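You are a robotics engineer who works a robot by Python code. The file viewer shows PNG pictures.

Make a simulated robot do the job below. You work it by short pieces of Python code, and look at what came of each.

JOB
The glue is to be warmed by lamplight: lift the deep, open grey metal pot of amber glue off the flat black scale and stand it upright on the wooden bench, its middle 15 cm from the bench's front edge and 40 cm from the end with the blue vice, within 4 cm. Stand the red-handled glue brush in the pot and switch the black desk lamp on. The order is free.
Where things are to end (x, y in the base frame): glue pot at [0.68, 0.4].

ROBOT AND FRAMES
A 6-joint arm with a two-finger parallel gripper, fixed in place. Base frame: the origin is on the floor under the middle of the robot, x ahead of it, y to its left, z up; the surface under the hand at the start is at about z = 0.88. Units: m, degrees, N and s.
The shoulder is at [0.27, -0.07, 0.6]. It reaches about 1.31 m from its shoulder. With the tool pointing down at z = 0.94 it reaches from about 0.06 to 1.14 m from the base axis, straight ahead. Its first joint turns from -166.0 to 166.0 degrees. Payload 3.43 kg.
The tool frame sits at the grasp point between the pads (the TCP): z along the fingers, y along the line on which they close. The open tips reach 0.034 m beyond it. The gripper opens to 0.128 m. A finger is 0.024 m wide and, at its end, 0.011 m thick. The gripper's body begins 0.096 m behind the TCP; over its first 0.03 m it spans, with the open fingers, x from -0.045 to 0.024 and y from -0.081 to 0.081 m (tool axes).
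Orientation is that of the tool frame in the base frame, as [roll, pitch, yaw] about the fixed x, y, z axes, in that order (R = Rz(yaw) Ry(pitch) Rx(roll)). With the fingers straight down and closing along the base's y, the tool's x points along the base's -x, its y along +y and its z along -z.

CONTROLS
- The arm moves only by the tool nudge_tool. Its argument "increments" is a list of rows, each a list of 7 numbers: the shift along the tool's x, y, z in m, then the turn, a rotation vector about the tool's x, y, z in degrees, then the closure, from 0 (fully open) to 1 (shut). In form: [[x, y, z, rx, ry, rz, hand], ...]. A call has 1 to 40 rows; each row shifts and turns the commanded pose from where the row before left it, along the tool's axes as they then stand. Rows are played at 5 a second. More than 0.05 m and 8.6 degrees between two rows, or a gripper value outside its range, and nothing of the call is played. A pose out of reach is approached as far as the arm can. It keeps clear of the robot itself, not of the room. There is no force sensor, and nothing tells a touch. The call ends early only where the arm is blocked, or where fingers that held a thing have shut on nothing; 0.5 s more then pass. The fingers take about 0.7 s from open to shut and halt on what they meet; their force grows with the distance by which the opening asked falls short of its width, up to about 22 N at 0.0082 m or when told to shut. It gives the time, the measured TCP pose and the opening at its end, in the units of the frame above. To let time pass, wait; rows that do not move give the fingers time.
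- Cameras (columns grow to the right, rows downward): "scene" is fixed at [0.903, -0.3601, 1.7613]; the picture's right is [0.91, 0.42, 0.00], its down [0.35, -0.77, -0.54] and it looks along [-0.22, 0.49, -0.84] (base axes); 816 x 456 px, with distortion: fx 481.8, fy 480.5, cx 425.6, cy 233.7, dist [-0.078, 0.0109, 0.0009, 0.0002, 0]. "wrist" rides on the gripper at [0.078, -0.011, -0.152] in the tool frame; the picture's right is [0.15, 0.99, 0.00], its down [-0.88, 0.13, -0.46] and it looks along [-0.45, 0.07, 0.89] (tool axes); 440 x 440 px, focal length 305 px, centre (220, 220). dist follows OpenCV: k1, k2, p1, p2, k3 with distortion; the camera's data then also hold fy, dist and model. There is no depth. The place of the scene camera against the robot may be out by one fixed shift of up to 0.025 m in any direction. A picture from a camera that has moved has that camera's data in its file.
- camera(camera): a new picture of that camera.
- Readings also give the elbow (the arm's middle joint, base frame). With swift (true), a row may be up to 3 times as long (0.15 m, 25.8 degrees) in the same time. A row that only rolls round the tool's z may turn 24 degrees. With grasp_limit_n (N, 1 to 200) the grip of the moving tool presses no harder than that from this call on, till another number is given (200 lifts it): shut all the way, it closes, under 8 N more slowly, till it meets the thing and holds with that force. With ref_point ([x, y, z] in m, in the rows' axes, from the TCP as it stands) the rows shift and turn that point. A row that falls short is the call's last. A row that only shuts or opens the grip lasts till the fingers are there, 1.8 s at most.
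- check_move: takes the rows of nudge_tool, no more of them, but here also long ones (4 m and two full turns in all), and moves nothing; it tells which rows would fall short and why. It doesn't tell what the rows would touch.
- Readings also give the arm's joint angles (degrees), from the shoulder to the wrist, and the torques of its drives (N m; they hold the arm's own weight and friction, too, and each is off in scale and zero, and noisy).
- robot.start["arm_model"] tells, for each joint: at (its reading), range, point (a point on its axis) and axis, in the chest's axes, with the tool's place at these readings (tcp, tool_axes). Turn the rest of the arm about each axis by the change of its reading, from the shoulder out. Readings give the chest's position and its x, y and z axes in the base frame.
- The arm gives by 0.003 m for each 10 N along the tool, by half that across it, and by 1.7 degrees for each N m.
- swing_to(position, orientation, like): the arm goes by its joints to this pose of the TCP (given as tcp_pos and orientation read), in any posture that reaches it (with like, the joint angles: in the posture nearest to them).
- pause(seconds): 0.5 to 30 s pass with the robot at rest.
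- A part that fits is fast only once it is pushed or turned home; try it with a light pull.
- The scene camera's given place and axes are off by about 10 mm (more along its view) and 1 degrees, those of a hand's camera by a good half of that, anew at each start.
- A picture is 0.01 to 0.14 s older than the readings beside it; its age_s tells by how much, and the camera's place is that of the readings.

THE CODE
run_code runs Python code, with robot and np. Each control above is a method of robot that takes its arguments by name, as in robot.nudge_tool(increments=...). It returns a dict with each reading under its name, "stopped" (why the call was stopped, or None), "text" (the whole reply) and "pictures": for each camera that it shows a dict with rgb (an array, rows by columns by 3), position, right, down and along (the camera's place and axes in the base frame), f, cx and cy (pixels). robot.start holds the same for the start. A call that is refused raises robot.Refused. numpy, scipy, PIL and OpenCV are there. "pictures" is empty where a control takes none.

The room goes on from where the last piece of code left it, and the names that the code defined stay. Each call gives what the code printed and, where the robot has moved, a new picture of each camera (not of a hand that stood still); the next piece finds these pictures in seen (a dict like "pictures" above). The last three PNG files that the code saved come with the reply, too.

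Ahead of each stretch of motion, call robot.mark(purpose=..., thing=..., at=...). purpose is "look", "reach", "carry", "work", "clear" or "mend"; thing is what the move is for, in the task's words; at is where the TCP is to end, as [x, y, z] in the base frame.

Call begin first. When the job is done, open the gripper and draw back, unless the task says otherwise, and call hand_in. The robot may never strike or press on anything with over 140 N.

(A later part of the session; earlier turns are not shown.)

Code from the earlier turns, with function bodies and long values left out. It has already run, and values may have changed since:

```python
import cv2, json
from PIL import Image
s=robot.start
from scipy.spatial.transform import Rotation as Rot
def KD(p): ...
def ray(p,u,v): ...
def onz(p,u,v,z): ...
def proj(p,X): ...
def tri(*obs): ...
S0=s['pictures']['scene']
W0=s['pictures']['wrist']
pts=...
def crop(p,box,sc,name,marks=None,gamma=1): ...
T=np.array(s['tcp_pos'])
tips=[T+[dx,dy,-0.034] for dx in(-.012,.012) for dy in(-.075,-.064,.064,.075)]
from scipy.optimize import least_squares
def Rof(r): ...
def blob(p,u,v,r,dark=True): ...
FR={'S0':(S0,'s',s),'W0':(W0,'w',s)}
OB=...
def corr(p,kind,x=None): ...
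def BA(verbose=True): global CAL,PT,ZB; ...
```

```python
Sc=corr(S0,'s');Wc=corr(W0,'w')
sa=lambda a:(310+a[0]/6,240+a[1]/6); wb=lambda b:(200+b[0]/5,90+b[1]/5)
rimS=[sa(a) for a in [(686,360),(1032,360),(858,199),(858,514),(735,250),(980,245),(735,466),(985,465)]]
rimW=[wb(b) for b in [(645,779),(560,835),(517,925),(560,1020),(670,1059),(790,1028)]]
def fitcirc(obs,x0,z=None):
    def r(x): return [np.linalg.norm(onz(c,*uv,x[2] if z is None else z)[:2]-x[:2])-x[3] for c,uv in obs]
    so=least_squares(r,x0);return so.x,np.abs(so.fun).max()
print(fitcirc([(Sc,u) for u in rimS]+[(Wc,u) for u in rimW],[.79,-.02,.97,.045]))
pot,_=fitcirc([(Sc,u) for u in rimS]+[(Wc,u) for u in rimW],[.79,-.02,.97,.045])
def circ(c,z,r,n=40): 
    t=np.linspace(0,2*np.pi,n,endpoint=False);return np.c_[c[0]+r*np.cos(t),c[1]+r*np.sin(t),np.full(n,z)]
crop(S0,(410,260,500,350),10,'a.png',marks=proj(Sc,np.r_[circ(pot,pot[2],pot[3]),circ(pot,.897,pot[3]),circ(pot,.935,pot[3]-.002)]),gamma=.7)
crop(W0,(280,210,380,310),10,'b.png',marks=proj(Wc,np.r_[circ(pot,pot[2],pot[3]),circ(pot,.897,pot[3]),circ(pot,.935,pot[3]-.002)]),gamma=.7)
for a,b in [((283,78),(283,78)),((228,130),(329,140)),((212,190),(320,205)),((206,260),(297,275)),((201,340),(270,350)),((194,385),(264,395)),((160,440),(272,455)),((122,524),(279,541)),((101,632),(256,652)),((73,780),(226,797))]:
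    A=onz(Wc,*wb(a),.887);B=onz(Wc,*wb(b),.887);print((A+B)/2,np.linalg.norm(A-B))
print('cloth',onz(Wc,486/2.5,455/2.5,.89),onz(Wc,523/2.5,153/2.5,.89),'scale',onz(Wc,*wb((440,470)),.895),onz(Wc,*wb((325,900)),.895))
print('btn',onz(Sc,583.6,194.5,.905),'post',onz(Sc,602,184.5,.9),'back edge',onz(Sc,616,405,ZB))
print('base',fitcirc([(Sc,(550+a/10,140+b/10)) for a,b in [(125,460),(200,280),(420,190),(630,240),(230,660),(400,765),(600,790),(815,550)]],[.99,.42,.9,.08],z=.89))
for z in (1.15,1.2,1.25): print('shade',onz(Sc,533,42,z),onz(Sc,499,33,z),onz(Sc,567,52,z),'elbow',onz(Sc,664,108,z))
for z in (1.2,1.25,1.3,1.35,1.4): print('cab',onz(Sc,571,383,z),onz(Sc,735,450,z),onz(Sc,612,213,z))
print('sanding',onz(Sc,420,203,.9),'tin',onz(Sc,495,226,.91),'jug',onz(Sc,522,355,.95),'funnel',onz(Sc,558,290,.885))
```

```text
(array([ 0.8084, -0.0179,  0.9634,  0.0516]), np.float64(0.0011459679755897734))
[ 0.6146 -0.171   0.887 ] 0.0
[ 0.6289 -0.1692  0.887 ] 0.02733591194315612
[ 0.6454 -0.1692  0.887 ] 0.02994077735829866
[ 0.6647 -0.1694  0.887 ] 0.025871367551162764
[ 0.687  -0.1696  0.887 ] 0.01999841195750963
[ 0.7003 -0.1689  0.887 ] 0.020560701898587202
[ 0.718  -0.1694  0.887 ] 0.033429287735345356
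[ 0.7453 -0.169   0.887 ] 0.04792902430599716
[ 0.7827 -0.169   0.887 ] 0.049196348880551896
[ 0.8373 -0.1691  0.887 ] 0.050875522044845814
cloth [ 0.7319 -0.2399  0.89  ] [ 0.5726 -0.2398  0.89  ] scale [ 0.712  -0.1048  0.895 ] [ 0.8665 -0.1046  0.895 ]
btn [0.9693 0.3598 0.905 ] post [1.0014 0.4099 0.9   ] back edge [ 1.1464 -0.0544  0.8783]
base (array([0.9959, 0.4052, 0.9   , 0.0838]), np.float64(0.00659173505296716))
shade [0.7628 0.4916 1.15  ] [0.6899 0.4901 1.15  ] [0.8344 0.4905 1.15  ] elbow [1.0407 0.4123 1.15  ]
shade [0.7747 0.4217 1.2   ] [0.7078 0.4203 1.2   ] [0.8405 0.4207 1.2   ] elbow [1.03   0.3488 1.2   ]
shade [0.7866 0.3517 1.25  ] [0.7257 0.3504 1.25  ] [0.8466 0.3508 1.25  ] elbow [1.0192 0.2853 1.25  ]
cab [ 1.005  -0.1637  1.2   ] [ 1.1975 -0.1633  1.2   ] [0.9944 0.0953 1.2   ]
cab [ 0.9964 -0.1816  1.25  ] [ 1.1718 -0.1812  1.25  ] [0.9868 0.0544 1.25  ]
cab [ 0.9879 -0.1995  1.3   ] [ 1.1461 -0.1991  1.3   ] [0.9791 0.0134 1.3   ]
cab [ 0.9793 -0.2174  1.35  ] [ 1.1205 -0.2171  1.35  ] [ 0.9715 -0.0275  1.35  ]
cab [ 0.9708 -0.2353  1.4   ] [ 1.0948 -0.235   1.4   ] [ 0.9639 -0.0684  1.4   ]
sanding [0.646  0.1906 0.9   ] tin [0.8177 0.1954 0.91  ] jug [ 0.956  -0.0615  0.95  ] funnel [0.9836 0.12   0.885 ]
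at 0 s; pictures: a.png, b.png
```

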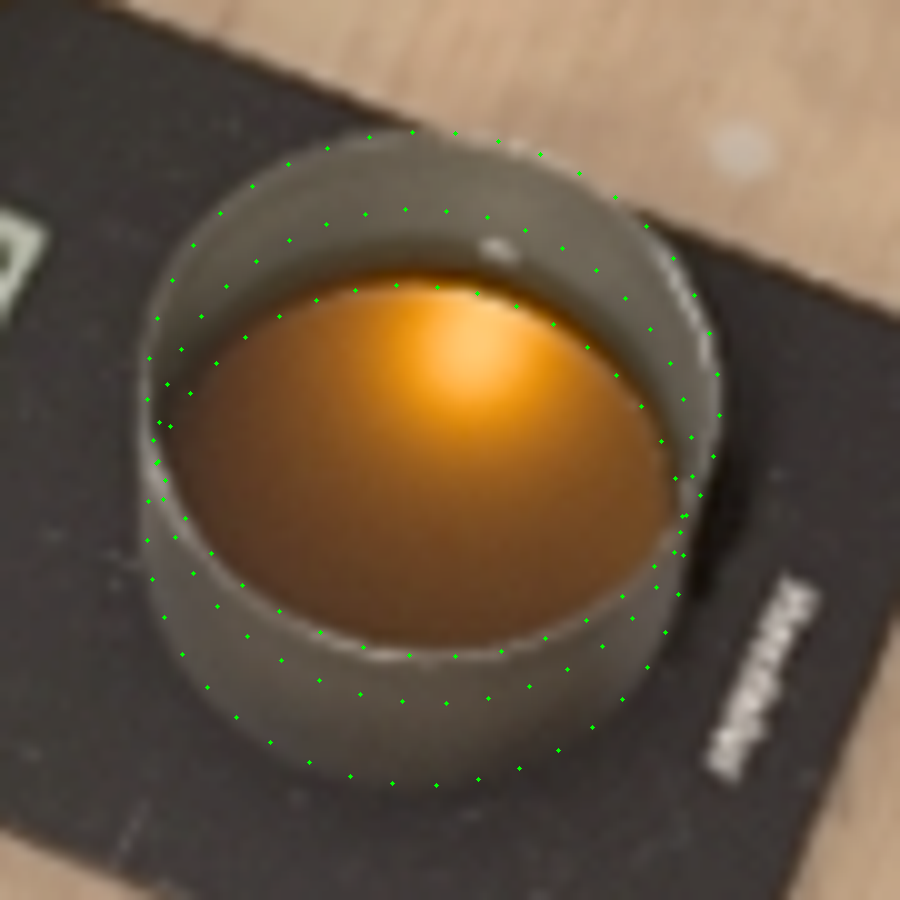

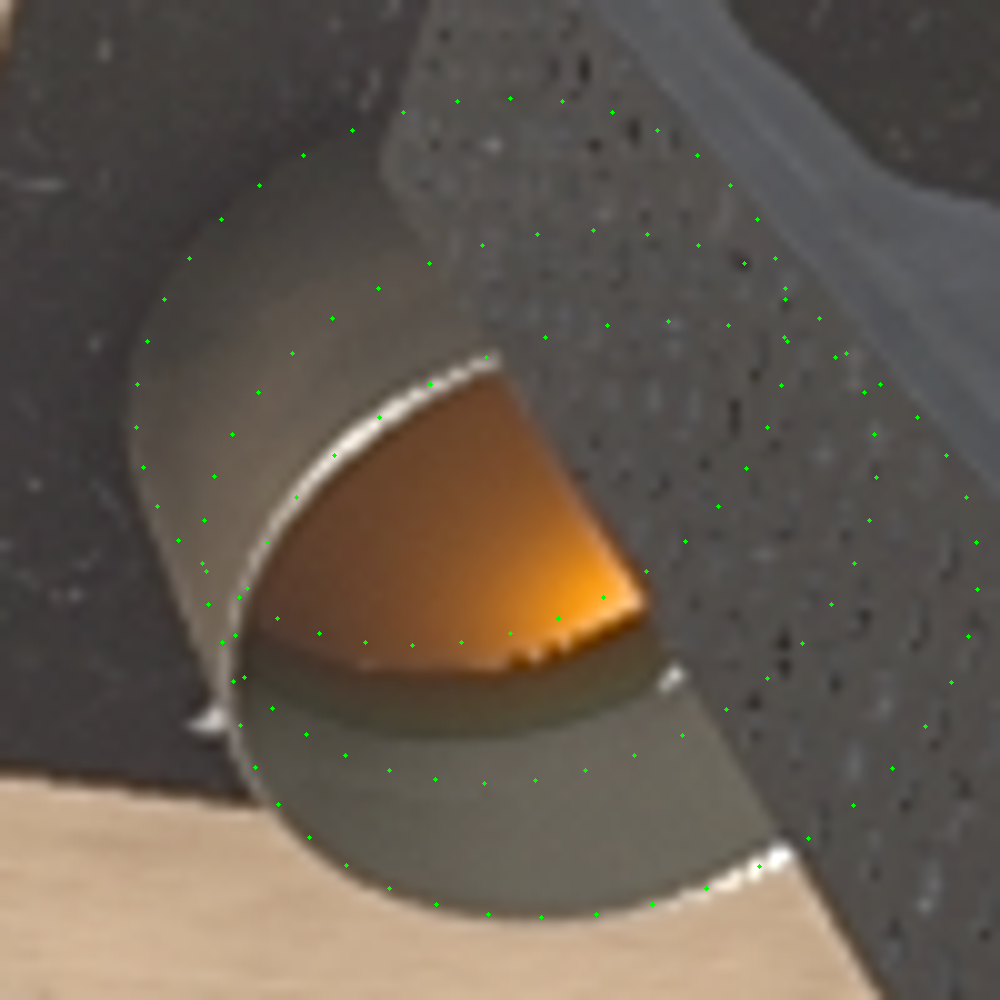

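```python
from scipy.interpolate import PchipInterpolator
from scipy.spatial.transform import Slerp
last=s
def Rtool(psi,tilt):
    # fingers lean toward heading psi by tilt from straight down; camera (tool +x) toward the heading / on top
    p,t=np.radians([psi,tilt]);h=np.array([np.cos(p),np.sin(p),0]);up=np.array([0,0,1.])
    z=h*np.sin(t)-up*np.cos(t);x=h*np.cos(t)+up*np.sin(t)
    return np.c_[x,np.cross(z,x),z]
def torows(poses,p=None,R=None):
    p=np.array(last['tcp_pos']) if p is None else p;R=Rof(last) if R is None else R;rows=[]
    for q,Q,g in poses:
        q=np.array(q,float)
        rows.append([*map(float,R.T@(q-p)),*map(float,Rot.from_matrix(R.T@Q).as_rotvec(degrees=True)),float(np.clip(g,0,1))]);p,R=q,Q
    return rows
GR=0.
def plan(wps,v=.2,w=35,ramp=.25):
    W=[(np.array(last['tcp_pos']),Rof(last),GR)]+[(np.array(a,float),b,c) for a,b,c in wps]
    d=[max(np.linalg.norm(b[0]-a[0])/v,np.degrees(Rot.from_matrix(a[1].T@b[1]).magnitude())/w,1e-3) for a,b in zip(W,W[1:])]
    t=np.r_[0,np.cumsum(d)];P=PchipInterpolator(t,[a[0] for a in W]);SL=Slerp(t,Rot.from_matrix([a[1] for a in W]))
    n=max(2,int(np.ceil(t[-1]/(1-ramp)/.2)))
    while True:
        u=(np.arange(n)+.5)/n;sp=np.minimum(1,np.minimum(u,1-u)/ramp);tt=np.minimum(np.cumsum(sp)/sp.sum()*t[-1],t[-1])
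        poses=[(P(k),SL(k).as_matrix(),np.interp(k,t,[a[2] for a in W])) for k in tt];rows=np.array(torows(poses))
        if np.linalg.norm(rows[:,:3],axis=1).max()<.049 and np.linalg.norm(rows[:,3:6],axis=1).max()<8.5: return poses
        n+=1
def show(r): print(r['stopped'],r['time_s'],r['tcp_pos'],r['orientation'],r['gripper_width'],'\n q',r['joint angles'],'\n tq',r['joint torques'])
def play(poses,**k):
    global last,GR
    last=robot.nudge_tool(increments=torows(poses),**k);GR=float(poses[-1][2]);show(last);return last
def go(wps,v=.2,w=35,**k): return play(plan(wps,v,w),**k)
gw=lambda w:1-w/.128
print(Rtool(180,0))
seq=[([.694,-.169,.914],Rtool(180,0),.5),([.71,-.14,1.06],Rtool(170,10),.5),([.76,0,1.12],Rtool(130,30),.5),([.808,.06,1.12],Rtool(90,45),.5),([.808,.036,1.02],Rtool(90,40),.5),([.808,-.018,.935],Rtool(90,50),.5),([.68,.4,.916],Rtool(90,50),.5),([.68,.31,1.0],Rtool(90,50),.5),([.955,.34,.95],Rtool(55,35),.5)]
for i in range(1,len(seq)+1):
    r=robot.check_move(increments=torows(seq[:i]));print(i,r['text'])
print('green',onz(Wc,10,245,.88),onz(Wc,10,245,1.0),'bottle',onz(Sc,572,448,1.03),onz(Sc,550,450,.95))
```

```text
[[-1.  0. -0.]
 [ 0.  1.  0.]
 [ 0.  0. -1.]]
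1 every row is in reach
2 every row is in reach
3 would fall short: row 3 (row 3: joint 5 at its end (1 is at the shoulder); short by 0.125 m and 35.0 degrees; no clear posture reaches the last pose from here; it does with the tool turned by [8.0, -10.0, -7.0] degrees about the base axes)
4 would fall short: row 3, 4 (row 3: joint 5 at its end (1 is at the shoulder); short by 0.125 m and 35.0 degrees; another posture of the arm reaches the last pose)
5 would fall short: row 3, 4 (row 3: joint 5 at its end (1 is at the shoulder); short by 0.125 m and 35.0 degrees; another posture of the arm reaches the last pose)
6 would fall short: row 3, 4 (row 3: joint 5 at its end (1 is at the shoulder); short by 0.125 m and 35.0 degrees; another posture of the arm reaches the last pose)
7 would fall short: row 3, 4 (row 3: joint 5 at its end (1 is at the shoulder); short by 0.125 m and 35.0 degrees; another posture of the arm reaches the last pose)
8 would fall short: row 3, 4 (row 3: joint 5 at its end (1 is at the shoulder); short by 0.125 m and 35.0 degrees; another posture of the arm reaches the last pose)
9 would fall short: row 3, 4 (row 3: joint 5 at its end (1 is at the shoulder); short by 0.125 m and 35.0 degrees; another posture of the arm reaches the last pose)
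green [ 0.8941 -0.5332  0.88  ] [ 0.8062 -0.4475  1.    ] bottle [ 1.0615 -0.1926  1.03  ] [ 1.0468 -0.1906  0.95  ]
at 0 s; pictures: scene, wrist
```

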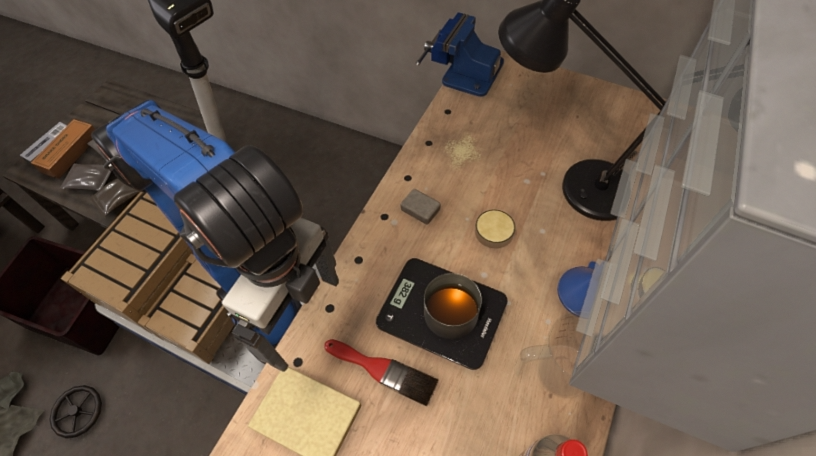

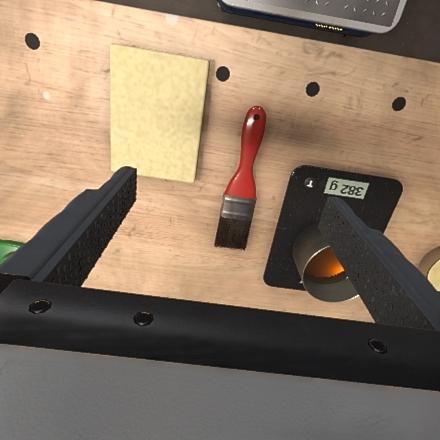

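```python
AM=s['arm_model'];CP=np.array(s['chest position']);CA=np.array(s['chest axes']).T
def fk(q):
    R=np.eye(3);t=np.zeros(3);P=[]
    for i in range(7):
        p=np.array(AM['point'][i]);a=np.array(AM['axis'][i]);P.append(CP+CA@(R@p+t))
        Q=Rot.from_rotvec(a*np.radians(q[i]-AM['at'][i])).as_matrix()
        t=t+R@(p-Q@p);R=R@Q
    return CP+CA@(R@np.array(AM['tcp'])+t),CA@R@np.array(AM['tool_axes']).T,P
def ik(p,R,q0):
    ii=[0,1,3,4,5,6]
    def f(x):
        q=np.zeros(7);q[ii]=x;a,B,_=fk(q);return np.r_[a-p,.3*Rot.from_matrix(B.T@R).as_rotvec()]
    q=np.zeros(7);q[ii]=least_squares(f,np.array(q0)[ii]).x;return q
def chk(seq):
    q=last['joint angles']
    for p,R,_ in seq:
        q=ik(np.array(p),R,q);P=fk(q)[2];print(np.round(p,3),np.round(q),'elbow',np.round(P[3],2),'wrist',np.round(P[5],3))
    print(robot.check_move(increments=torows(seq))['text'])
for psi in (90,70):
    h=np.array([np.cos(np.radians(psi)),np.sin(np.radians(psi)),0]);c=np.array([.808,-.018,0])
    seq=[([.694,-.169,.914],Rtool(180,0),.5),([.70,-.16,1.0],Rtool(175,0),.5),([.74,-.05,1.06],Rtool(130,10),.5),(c+h*.07+[0,0,1.09],Rtool(psi,35),.5),(c+h*.06+[0,0,1.06],Rtool(psi,40),.5),(c+h*.055+[0,0,1.02],Rtool(psi,40),.5),([.808,-.018,.935],Rtool(psi,50),.5),([.68,.4,.916],Rtool(psi,50),.5),([.68,.31,1.0],Rtool(psi,50),.5),([.955,.34,.95],Rtool(55,35),.5)]
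    chk(seq)
```

```text
[ 0.694 -0.169  0.914] [ 13. -10.   0. 106.   0.  84. -13.] elbow [ 0.22 -0.06  1.17] wrist [ 0.694 -0.169  1.165]
[ 0.7  -0.16  1.  ] [12. -9.  0. 95.  0. 94. -7.] elbow [ 0.23 -0.06  1.17] wrist [ 0.7   -0.16   1.251]
[ 0.74 -0.05  1.06] [  2.  -2.   0.  81.   8. 107.  50.] elbow [ 0.3  -0.07  1.17] wrist [ 0.768 -0.083  1.307]
[0.808 0.052 1.09 ] [ 2.  2.  0. 78. 35. 99. 94.] elbow [ 0.34 -0.07  1.17] wrist [ 0.808 -0.092  1.296]
[0.808 0.042 1.06 ] [ 5.  1.  0. 85. 40. 97. 89.] elbow [ 0.33 -0.08  1.17] wrist [ 0.808 -0.119  1.252]
[0.808 0.037 1.02 ] [ 6.  1.  0. 90. 40. 93. 85.] elbow [ 0.32 -0.08  1.17] wrist [ 0.808 -0.124  1.212]
[ 0.808 -0.018  0.935] [ 15.   3.   0. 101.  48.  92.  70.] elbow [ 0.34 -0.09  1.17] wrist [ 0.808 -0.21   1.096]
[0.68  0.4   0.916] [-34.  -3.   0. 110.  52.  53.  99.] elbow [ 0.28 -0.06  1.17] wrist [0.68  0.208 1.077]
[0.68 0.31 1.  ] [-25.  -8.   0. 105.  49.  67. 101.] elbow [ 0.24 -0.09  1.17] wrist [0.68  0.118 1.161]
[0.955 0.34  0.95 ] [-26.  14.   0.  80.  20.  56. 144.] elbow [0.43 0.01 1.15] wrist [0.872 0.222 1.156]
every row is in reach
[ 0.694 -0.169  0.914] [ 13. -10.   0. 106.   0.  84. -13.] elbow [ 0.22 -0.06  1.17] wrist [ 0.694 -0.169  1.165]
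[ 0.7  -0.16  1.  ] [12. -9.  0. 95.  0. 94. -7.] elbow [ 0.23 -0.06  1.17] wrist [ 0.7   -0.16   1.251]
[ 0.74 -0.05  1.06] [  2.  -2.   0.  81.   8. 107.  50.] elbow [ 0.3  -0.07  1.17] wrist [ 0.768 -0.083  1.307]
[0.832 0.048 1.09 ] [  2.  -1.   0.  81.  33.  88. 110.] elbow [ 0.31 -0.07  1.17] wrist [ 0.783 -0.087  1.296]
[0.829 0.038 1.06 ] [  5.  -2.   0.  88.  39.  83. 104.] elbow [ 0.29 -0.07  1.17] wrist [ 0.773 -0.113  1.252]
[0.827 0.034 1.02 ] [  5.  -3.   0.  94.  39.  80. 101.] elbow [ 0.29 -0.07  1.17] wrist [ 0.772 -0.118  1.212]
[ 0.808 -0.018  0.935] [ 15.  -4.   0. 108.  52.  77.  82.] elbow [ 0.28 -0.07  1.17] wrist [ 0.742 -0.199  1.096]
[0.68  0.4   0.916] [-40.  -8.   0. 114.  42.  35. 123.] elbow [ 0.25 -0.09  1.17] wrist [0.614 0.219 1.077]
[0.68 0.31 1.  ] [-30. -14.   0. 110.  40.  49. 123.] elbow [ 0.19 -0.12  1.17] wrist [0.614 0.129 1.161]
[0.955 0.34  0.95 ] [-26.  14.   0.  80.  20.  56. 144.] elbow [0.43 0.01 1.15] wrist [0.872 0.222 1.156]
every row is in reach
at 0 s; pictures: scene, wrist
```

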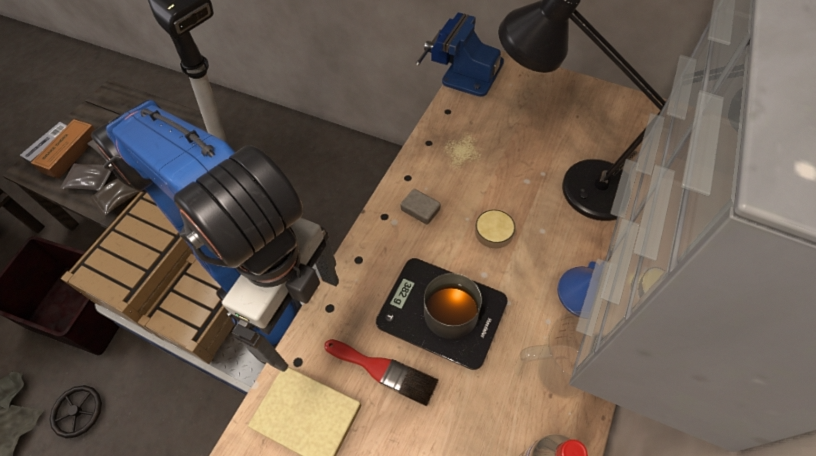

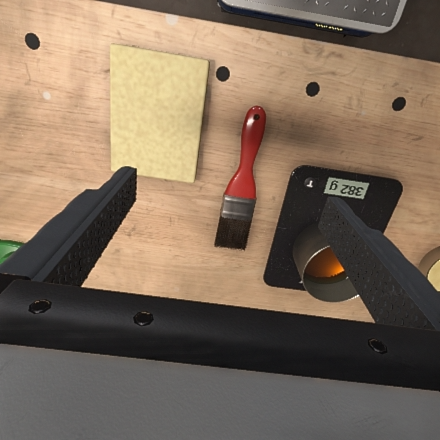

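```python
robot.mark(purpose='reach',thing='red-handled glue brush',at=[.692,-.169,.915])
r1=go([([.692,-.169,.96],Rtool(180,0),gw(.06))],v=.22)
print(r1['pictures'].keys())
```

```text
None 2.5 [0.6904, -0.1686, 0.9614] [179.8, -0.1, 180.0] 0.0599 
 q [13.2, -10.1, 0.0, 100.3, 0.0, 90.0, -13.2] 
 tq [-0.32, -10.5, 0.33, -17.61, -0.07, 0.0, 0.03]
dict_keys([])
at 3 s; pictures: scene, wrist
```

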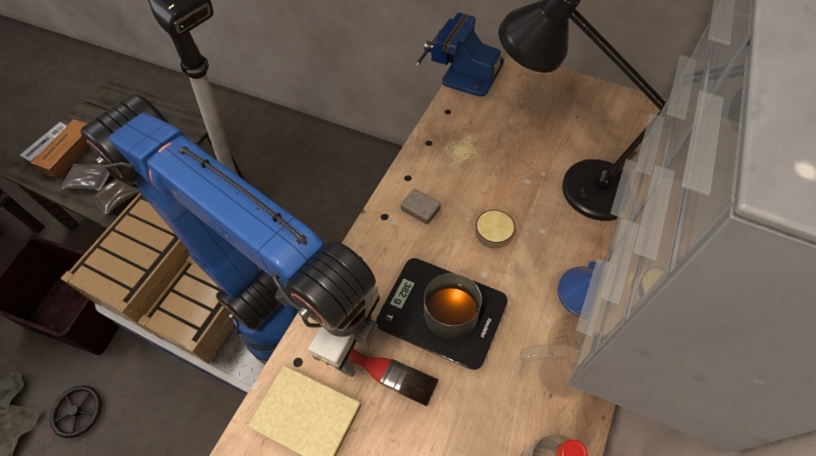

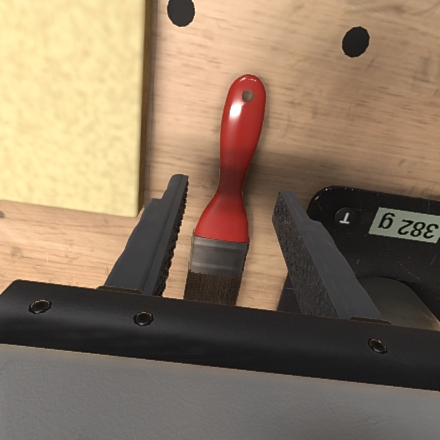

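```python
S1=seen['scene'];W1=seen['wrist']
print(W1['position'],np.array(r1['tcp_pos'])+Rof(r1)@[.078,-.011,-.152],W0['position'],np.array(s['tcp_pos'])+Rof(s)@[.078,-.011,-.152])
W1c=corr(W1,'w')
def tipsof(rd): return [np.array(rd['tcp_pos'])+Rof(rd)@np.array([a*.0112,b*rd['gripper_width']/2,.034]) for a in(1,-1) for b in(1,-1)]
crop(W1,(130,60,440,290),5,'a.png',marks=proj(W1c,list(PT.values())+tipsof(r1)),gamma=.7)
crop(S1,(290,290,450,410),8,'b.png',marks=proj(Sc,list(PT.values())+tipsof(r1)),gamma=.7)
def ortho(c,z,box,res=.0005):
    xs=np.arange(box[0],box[1],res);ys=np.arange(box[2],box[3],res);Y,X=np.meshgrid(ys,xs)
    uv=proj(c,np.c_[X.ravel(),Y.ravel(),np.full(X.size,z)]).reshape(*X.shape,2).astype(np.float32)-.5
    return cv2.remap(c['rgb'],uv[...,0],uv[...,1],cv2.INTER_CUBIC)
bx=(.56,.86,-.36,0)
Image.fromarray(np.hstack([ortho(Wc,ZB,bx),ortho(W1c,ZB,bx)])).save('c.png')
```

```text
[ 0.613  -0.1808  1.1155] [ 0.6127 -0.1801  1.1135] [ 0.5761 -0.2153  1.3113] [ 0.5754 -0.2156  1.3098]
at 3 s; pictures: a.png, b.png, c.png
```

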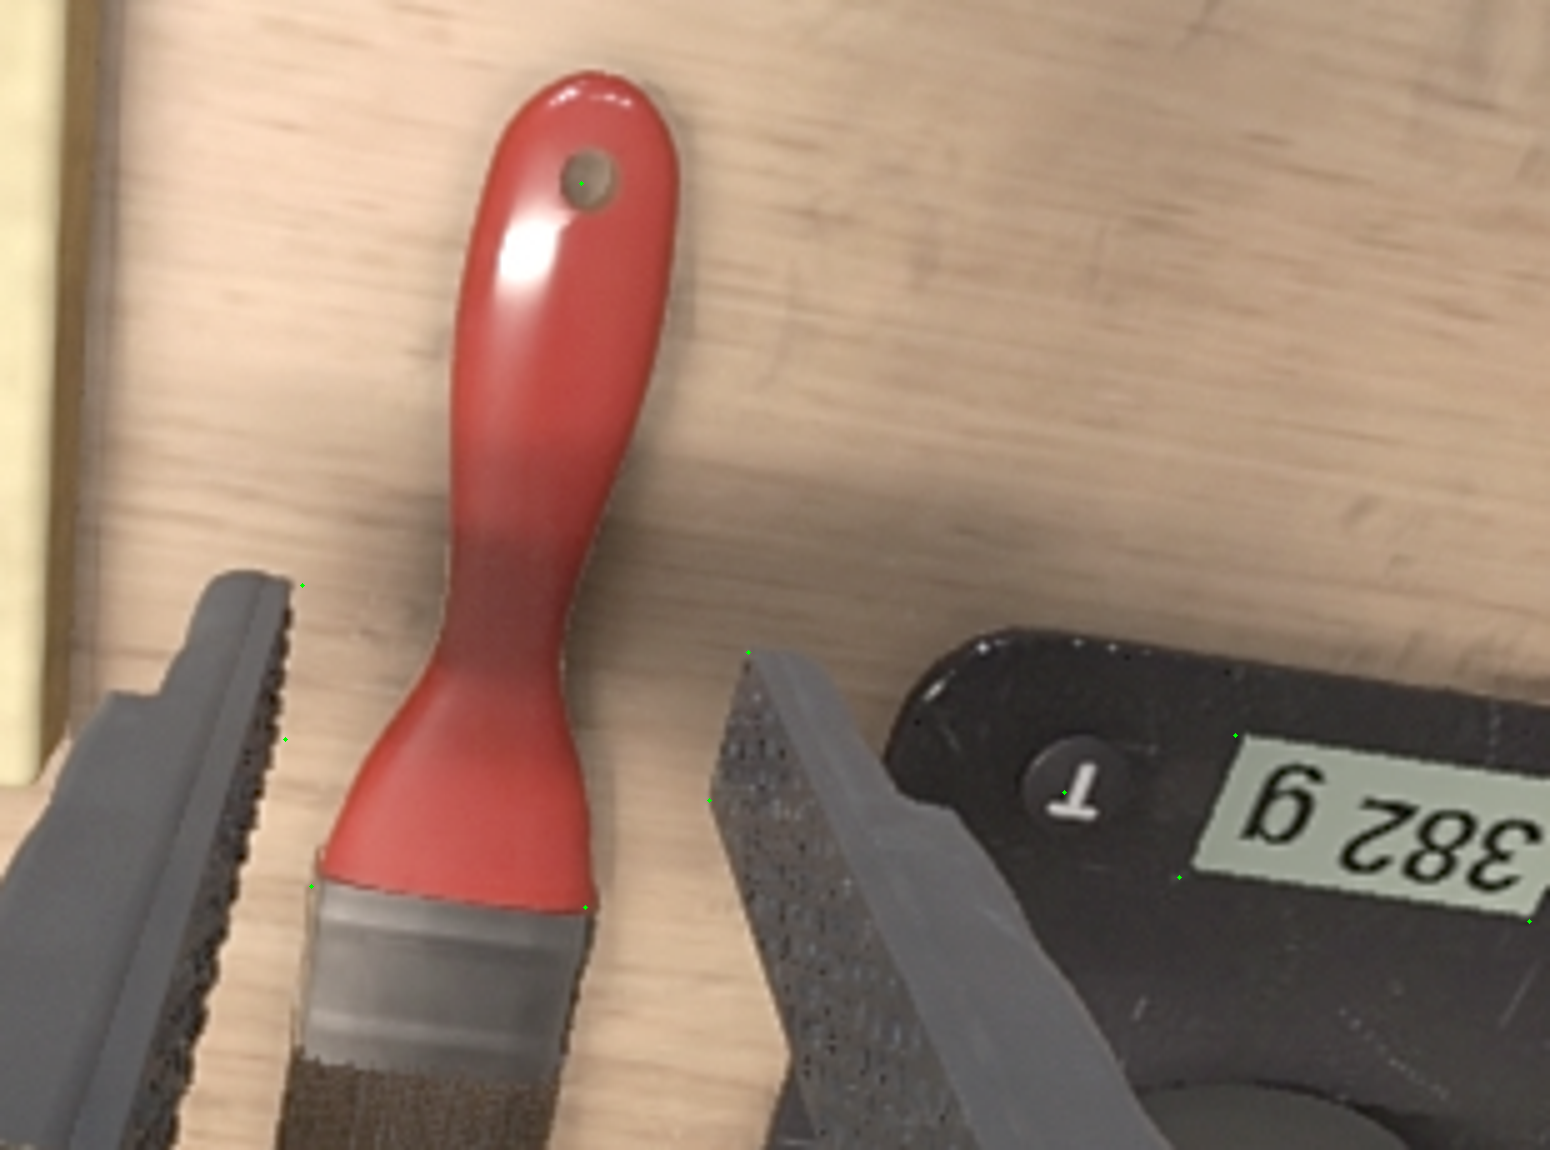

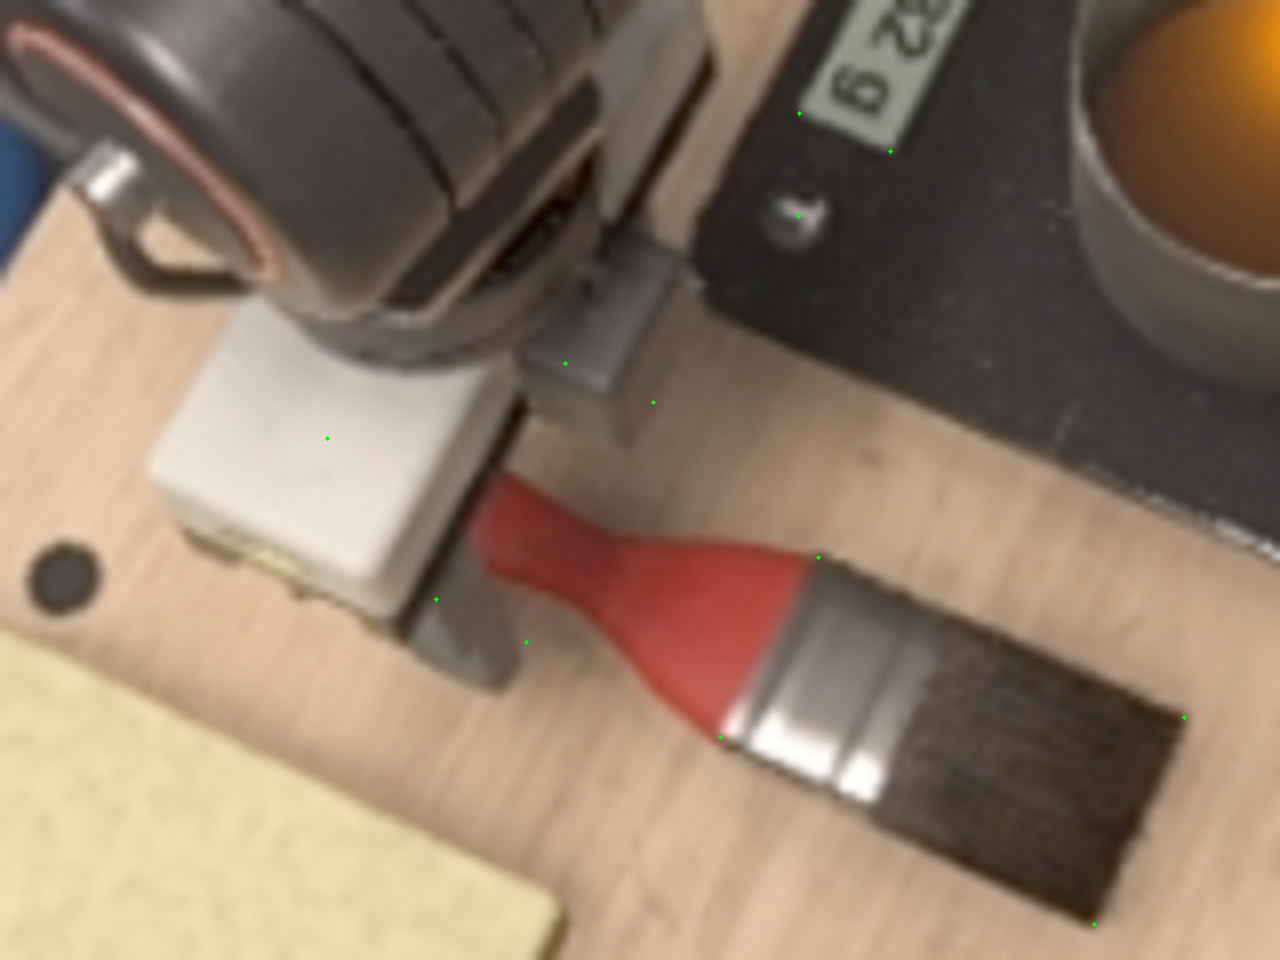

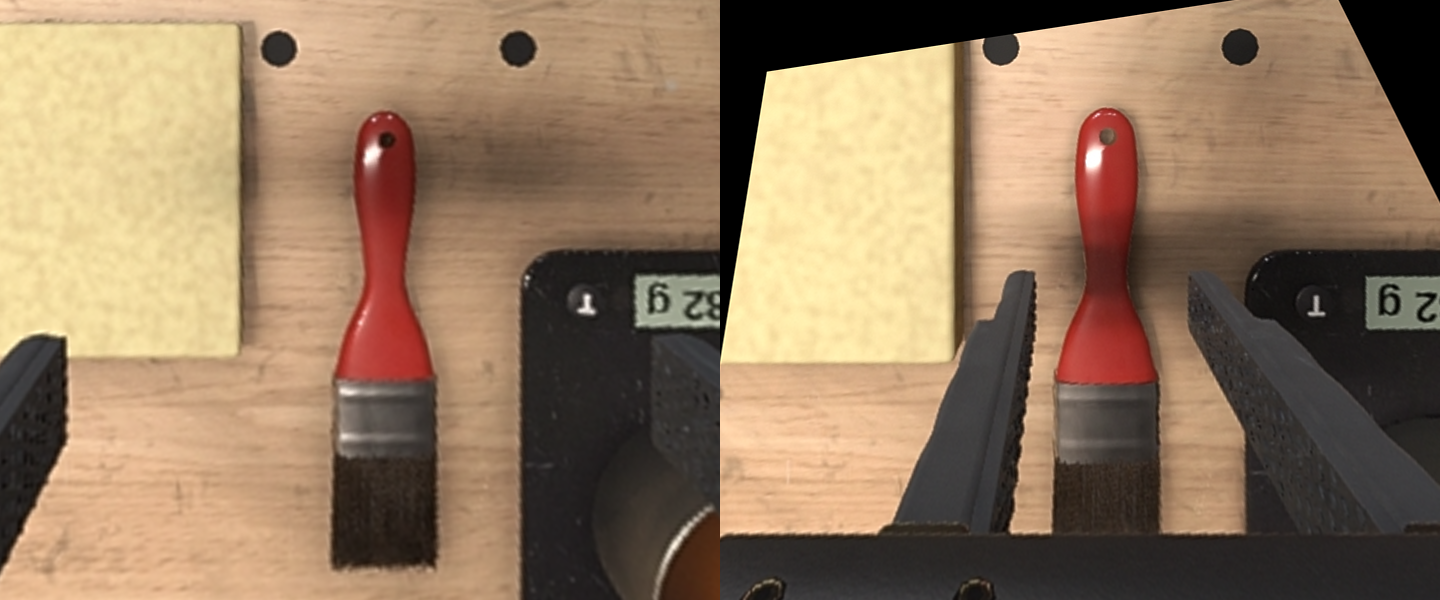

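```python
FR['W1']=(W1,'w',r1)
wa=lambda a:(130+a[0]/5,60+a[1]/5)
OB+=[('W1',('hole',1),blob(W1,355.5,42,20),.3),('W1',('hole',0),(180.8,11.0),.7)]
for n,a in [('bh',(590,180)),('T',(1076,790)),('d4',(1245,733)),('d3',(1192,866)),('d2',(1531,916)),('f1',(320,877)),('f2',(596,910))]: OB.append(('W1',('free',n),wa(a),.7))
OB+=[('W1',('tip',1,-1,0),wa((294,580)),1),('W1',('tip',1,1,0),wa((750,650)),1),('W1',('tip',-1,1,0),wa((709,797)),1)]
BA()
Sc=corr(S0,'s');Wc=corr(W0,'w');W1c=corr(W1,'w')
for a,b in [((592,70),(592,70)),((458,300),(660,325)),((450,480),(608,500)),((448,570),(573,585)),((440,640),(560,655)),((412,690),(565,710)),((320,877),(596,910))]:
    A=onz(W1c,*wa(a),.887);B=onz(W1c,*wa(b),.887);print((A+B)/2,np.linalg.norm(A-B))
print(fitcirc([(Sc,u) for u in rimS]+[(Wc,u) for u in rimW],[.79,-.02,.97,.045]))
```

```text
cost 17.899085728249542 
scene [ 0.0033  0.008  -0.0008] [-0.7185  0.166   0.1669] 
wrist [-0.0082  0.0009 -0.0032] [ 0.5833  0.0666 -0.4373] 
bench [ 0.8786  0.5833 -0.2195  0.1195  0.5304  0.7985  0.0112 -0.0009] [0.0014 0.0006 0.0005 0.0004 0.0013 0.0034 0.0003 0.0024]
T [ 0.7035 -0.0742  0.9004] [0.0009 0.0011 0.0022]
bh [ 0.6271 -0.1674  0.8936] [0.0006 0.0006 0.0032]
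br1 [ 0.8342 -0.1934  0.891 ] [0.0013 0.001  0.0029]
br2 [ 0.8339 -0.1429  0.8892] [0.0013 0.0011 0.003 ]
d1 [0.6912 0.0129 0.8942] [0.001  0.0018 0.0033]
d2 [0.7162 0.0125 0.8963] [0.0009 0.0015 0.002 ]
d3 [ 0.7157 -0.0488  0.8972] [0.0009 0.0012 0.0021]
d4 [ 0.6911 -0.0491  0.897 ] [0.0008 0.0012 0.0022]
f1 [ 0.7419 -0.1913  0.8936] [0.001  0.0006 0.0021]
f2 [ 0.7427 -0.1435  0.89  ] [0.001  0.0007 0.0021]
big W0 ('hole', 0) [ 3.8185 -0.0197]
[ 0.6137 -0.1692  0.887 ] 0.0
[ 0.6459 -0.1677  0.887 ] 0.029911240446744897
[ 0.6726 -0.1674  0.887 ] 0.02463031847202311
[ 0.6868 -0.1679  0.887 ] 0.01997990331177708
[ 0.6987 -0.1676  0.887 ] 0.019611736316888277
[ 0.708  -0.1679  0.887 ] 0.025438590675061715
[ 0.745 -0.167  0.887] 0.04878523946130982
(array([ 0.8071, -0.0175,  0.9643,  0.0514]), np.float64(0.00116258001357928))
at 3 s; pictures: none, as the robot has not moved
```

```python
robot.mark(purpose='reach',thing='red-handled glue brush',at=[.690,-.1677,.915])
r2=go([([.690,-.1677,.915],Rtool(180,0),gw(.045))],v=.07)
if abs(r2['tcp_pos'][2]-.915)<.002 and not r2['stopped']:
    last=robot.nudge_tool(increments=[[0,0,0,0,0,0,1]]);GR=1.;show(last)
rg=last
```

```text
None 4.2 [0.6909, -0.1686, 0.9162] [-179.7, 0.4, 180.0] 0.0441 
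 q [12.9, -10.6, 0.0, 106.0, -0.3, 84.1, -12.9] 
 tq [-0.1, -10.78, 0.13, -18.41, -0.08, 0.03, 0.05]
None 5.2 [0.6911, -0.1688, 0.9165] [-179.7, 0.3, 180.0] 0.0235 
 q [13.0, -10.5, 0.0, 105.9, -0.2, 84.3, -12.9] 
 tq [-0.23, -10.58, 0.32, -18.42, -0.07, 0.02, 0.07]
at 5 s; pictures: scene, wrist
```

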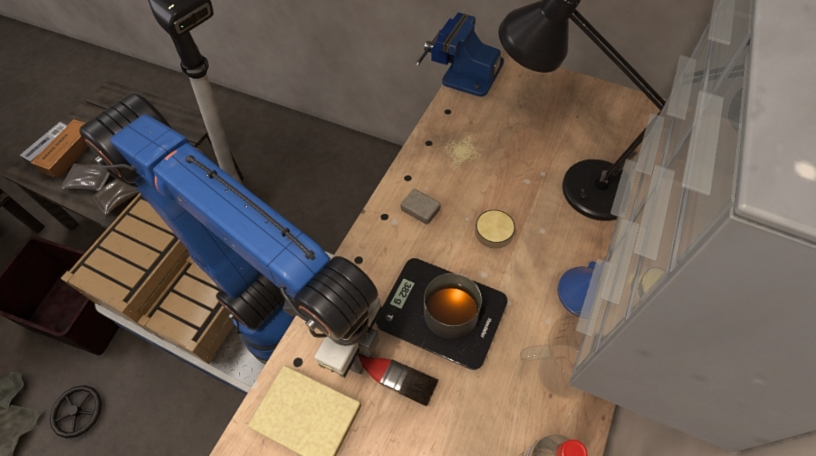

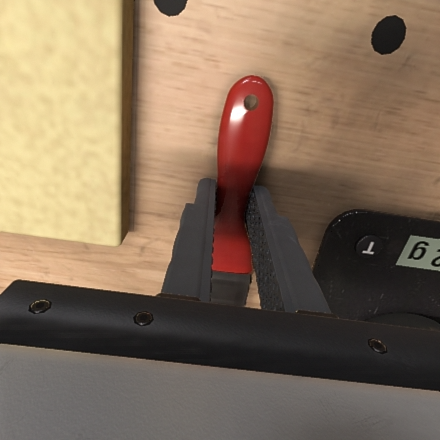

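```python
W2=seen['wrist'];S2=seen['scene']
# brush outline in the tool frame
yb=-.1682
out=[(.6137,0),(.62,.011),(.646,.015),(.673,.0123),(.693,.0098),(.708,.0127),(.725,.02),(.744,.0243),(.782,.0248),(.8355,.0253)]
BW=np.array([[x,yb+sg*w,.887] for x,w in out for sg in(1,-1)]+[PT['bh']])
BT=(BW-np.array(rg['tcp_pos']))@Rof(rg)
robot.mark(purpose='carry',thing='red-handled glue brush',at=[.835,.03,1.02])
r3=go([([.691,-.1685,.95],Rtool(180,0),1),([.697,-.158,1.01],Rtool(172,0),1)],v=.12)
W3=robot.camera(camera='wrist')['pictures']['wrist'];S3=robot.camera(camera='scene')['pictures']['scene']
inw=lambda rd,P=None:np.array(rd['tcp_pos'])+(BT if P is None else P)@Rof(rd).T
crop(W2,(150,50,330,320),4,'a.png',marks=proj(corr(W2,'w'),inw(rg)),gamma=.7)
crop(W3,(150,50,330,320),4,'b.png',marks=proj(corr(W3,'w'),inw(r3)),gamma=.7)
Image.fromarray(np.hstack([np.array(Image.open(f)) for f in('a.png','b.png')])).save('a.png')
crop(S3,(300,260,480,400),7,'b.png',marks=proj(Sc,inw(r3)),gamma=.7)
```

```text
None 6.7 [0.6955, -0.1557, 1.01] [-180.0, 0.0, 171.9] 0.0234 
 q [11.3, -9.3, 0.0, 93.8, -0.1, 95.5, -3.1] 
 tq [0.28, -11.48, 0.24, -17.73, 0.12, -0.09, -0.06]
at 7 s; pictures: scene, wrist, a.png, b.png
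```

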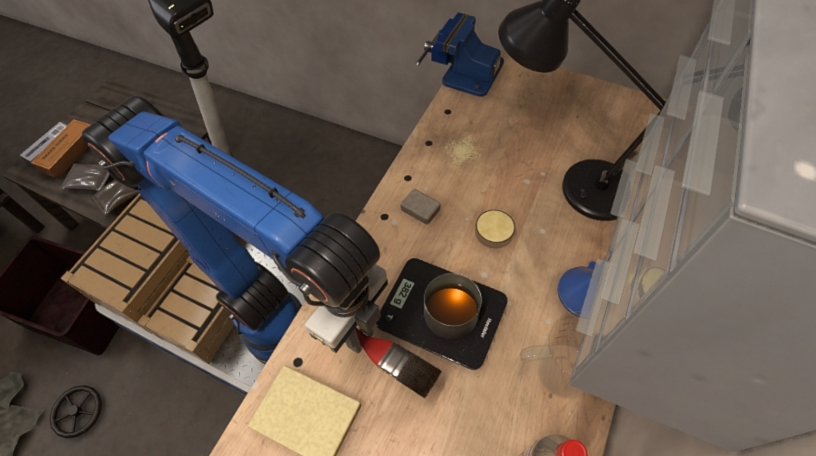

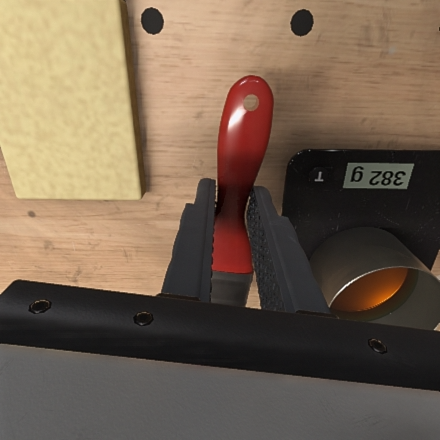

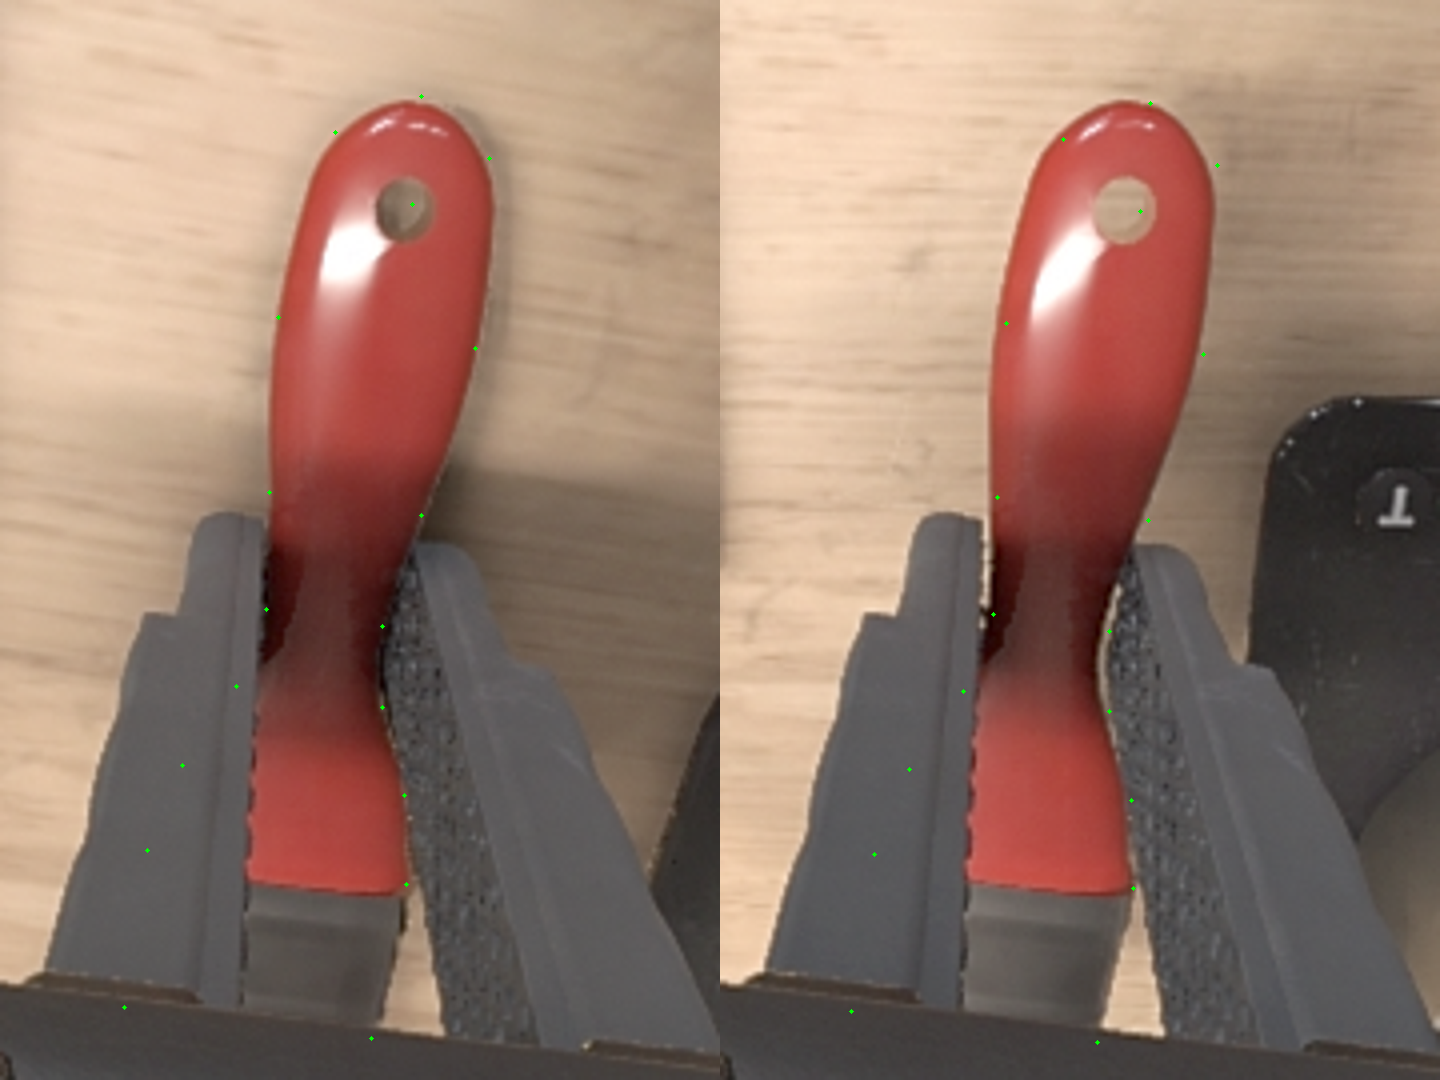

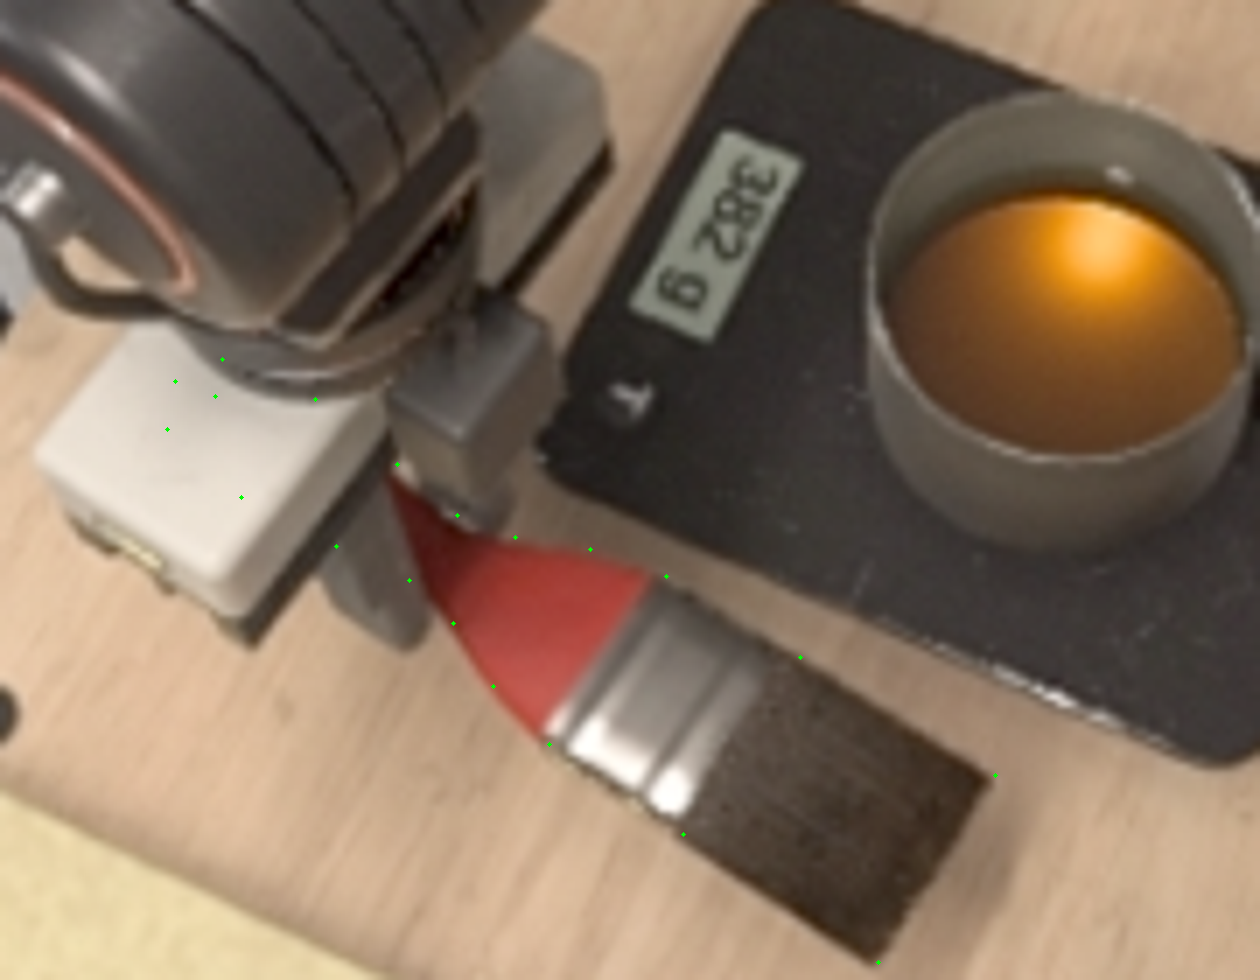

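```python
tipT=(BT[-2]+BT[-3])/2+[.0005,0,0];print(tipT)
PC=np.array([.8072,-.0175,0]);PSI=60;hd=lambda a:np.array([np.cos(np.radians(a)),np.sin(np.radians(a)),0]);H=hd(PSI)
def attip(u,z,T): R=Rtool(PSI,T);return (PC+H*u+[0,0,z]-R@tipT,R,1)
W3c=corr(W3,'w');print('rim check',proj(W3c,circ(PC,.9643,.0514,12)).round())
wps=[([.755,-.03,1.07],Rtool(120,10),1),([.835,.072,1.115],Rtool(72,32),1),attip(-.005,.975,41)]
ps=plan(wps,v=.2,w=40);q=last['joint angles']
for p,R,g in ps:
    q=ik(p,R,q);print(p.round(3),(p+R@tipT).round(3),q.round())
ck=robot.check_move(increments=torows(ps))['text'];print(ck)
if 'every row' in ck:
    robot.mark(purpose='carry',thing='red-handled glue brush',at=attip(-.035,.912,41)[0].tolist())
    r4=play(ps)
```

```text
[-0.1437  0.0008  0.0303]
rim check [[372. 356.]
 [401. 351.]
 [427. 337.]
 [444. 316.]
 [446. 292.]
 [431. 274.]
 [402. 266.]
 [368. 273.]
 [340. 291.]
 [327. 314.]
 [330. 336.]
 [346. 351.]]
[ 0.696 -0.154  1.011] [ 0.838 -0.175  0.98 ] [11. -9.  0. 94.  0. 95. -2.]
[ 0.698 -0.148  1.014] [ 0.839 -0.175  0.982] [10. -9.  0. 93.  0. 96.  0.]
[ 0.702 -0.139  1.018] [ 0.841 -0.174  0.985] [ 9. -8.  0. 92.  1. 97.  5.]
[ 0.707 -0.126  1.025] [ 0.842 -0.172  0.989] [ 8. -8.  0. 91.  1. 99. 12.]
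[ 0.714 -0.11   1.032] [ 0.842 -0.17   0.994] [  6.  -6.   0.  89.   2. 100.  20.]
[ 0.722 -0.091  1.041] [ 0.84  -0.167  0.999] [  5.  -5.   0.  87.   3. 102.  30.]
[ 0.731 -0.073  1.05 ] [ 0.837 -0.163  1.004] [  3.  -4.   0.  84.   5. 104.  39.]
[ 0.74  -0.056  1.058] [ 0.833 -0.158  1.009] [  2.  -3.   0.  82.   6. 105.  48.]
[ 0.75  -0.039  1.066] [ 0.827 -0.152  1.013] [  0.  -1.   0.  80.   8. 106.  58.]
[ 0.76  -0.022  1.074] [ 0.822 -0.142  1.016] [ -0.  -0.   0.  78.  11. 107.  66.]
[ 0.771 -0.003  1.082] [ 0.818 -0.126  1.017] [ -1.   1.   0.  76.  15. 106.  74.]
[0.784 0.016 1.091] [ 0.816 -0.107  1.018] [ -1.   1.   0.  75.  18. 105.  82.]
[0.797 0.035 1.099] [ 0.813 -0.087  1.019] [ -2.   2.   0.  74.  22. 103.  90.]
[0.809 0.052 1.106] [ 0.811 -0.066  1.02 ] [ -2.   2.   0.  73.  25. 100.  98.]
[0.821 0.065 1.112] [ 0.808 -0.048  1.018] [ -2.   2.   0.  73.  27.  97. 105.]
[0.831 0.071 1.115] [ 0.805 -0.033  1.015] [ -2.   2.   0.  74.  29.  93. 111.]
[0.838 0.071 1.113] [ 0.803 -0.025  1.008] [ -1.   1.   0.  77.  31.  89. 115.]
[0.843 0.066 1.106] [ 0.804 -0.022  0.995] [  0.  -1.   0.  80.  33.  84. 116.]
[0.846 0.06  1.098] [ 0.804 -0.022  0.984] [  1.  -2.   0.  83.  35.  81. 116.]
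[0.848 0.057 1.094] [ 0.805 -0.022  0.977] [  2.  -2.   0.  85.  36.  79. 116.]
[0.848 0.055 1.092] [ 0.805 -0.022  0.975] [  2.  -3.   0.  85.  36.  78. 117.]
every row is in reach
None 11.3 [0.85, 0.0551, 1.0922] [-179.4, -40.9, 59.8] 0.0236 
 q [2.0, -2.5, 0.0, 84.9, 36.4, 78.5, 116.7] 
 tq [-0.41, -18.22, 0.43, -18.62, 0.89, -0.39, 0.01]
at 11 s; pictures: scene, wrist
```

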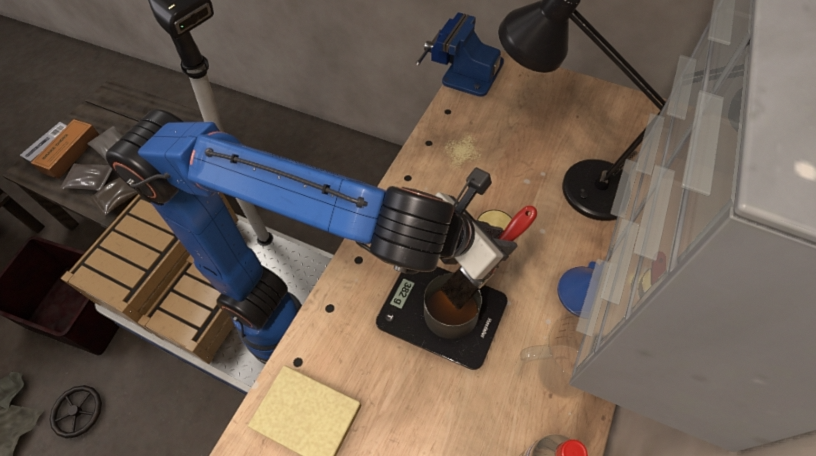

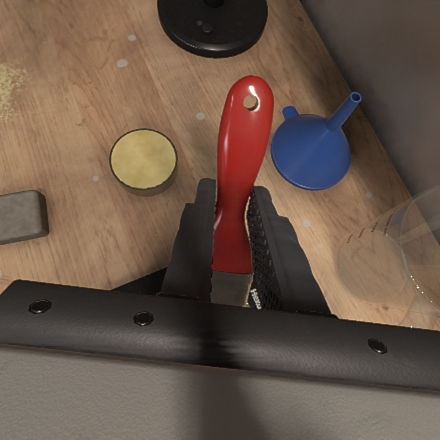

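```python
W4=seen['wrist'];S4=seen['scene'];W4c=corr(W4,'w')
crop(S4,(400,180,560,350),6,'a.png',marks=proj(Sc,np.r_[inw(r4),circ(PC,.9643,.0514,24)]),gamma=.6)
crop(W4,(100,0,280,130),8,'b.png',gamma=.55)
crop(W3,(290,200,440,340),7,'c.png',marks=proj(W3c,np.r_[circ(PC,.9643,.0514),circ(PC,.897,.052)]),gamma=.6)
for a,b in [((543,174),(131.5,38)),((527,181.5),(122.5,63.5)),((542.3,231.3),(200.5,116)),((467.3,219.3),(96,178.5))]:
    a=blob(S0,*a,5,False);b=blob(W4,*b,8,False);print(a,b,onz(Sc,*a,ZB),onz(W4c,*b,ZB))
```

```text
(np.float64(542.9426229508197), np.float64(173.922131147541)) (np.float64(132.01790633608815), np.float64(37.75895316804408)) [0.866  0.4017 0.8786] [0.868  0.4061 0.8786]
(np.float64(526.8991203958219), np.float64(181.5065970313359)) (np.float64(122.13449691991786), np.float64(63.34120465434634)) [0.8384 0.3641 0.8786] [0.8401 0.3682 0.8786]
(np.float64(542.5331034482758), np.float64(231.26068965517243)) (np.float64(200.48362360280737), np.float64(116.04938913439044)) [0.9118 0.2468 0.8786] [0.914  0.2508 0.8786]
(np.float64(467.27358490566036), np.float64(219.20754716981133)) (np.float64(95.80385487528345), np.float64(178.50226757369614)) [0.7511 0.2085 0.8786] [0.7523 0.2121 0.8786]
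at 11 s; pictures: a.png, b.png, c.png
```

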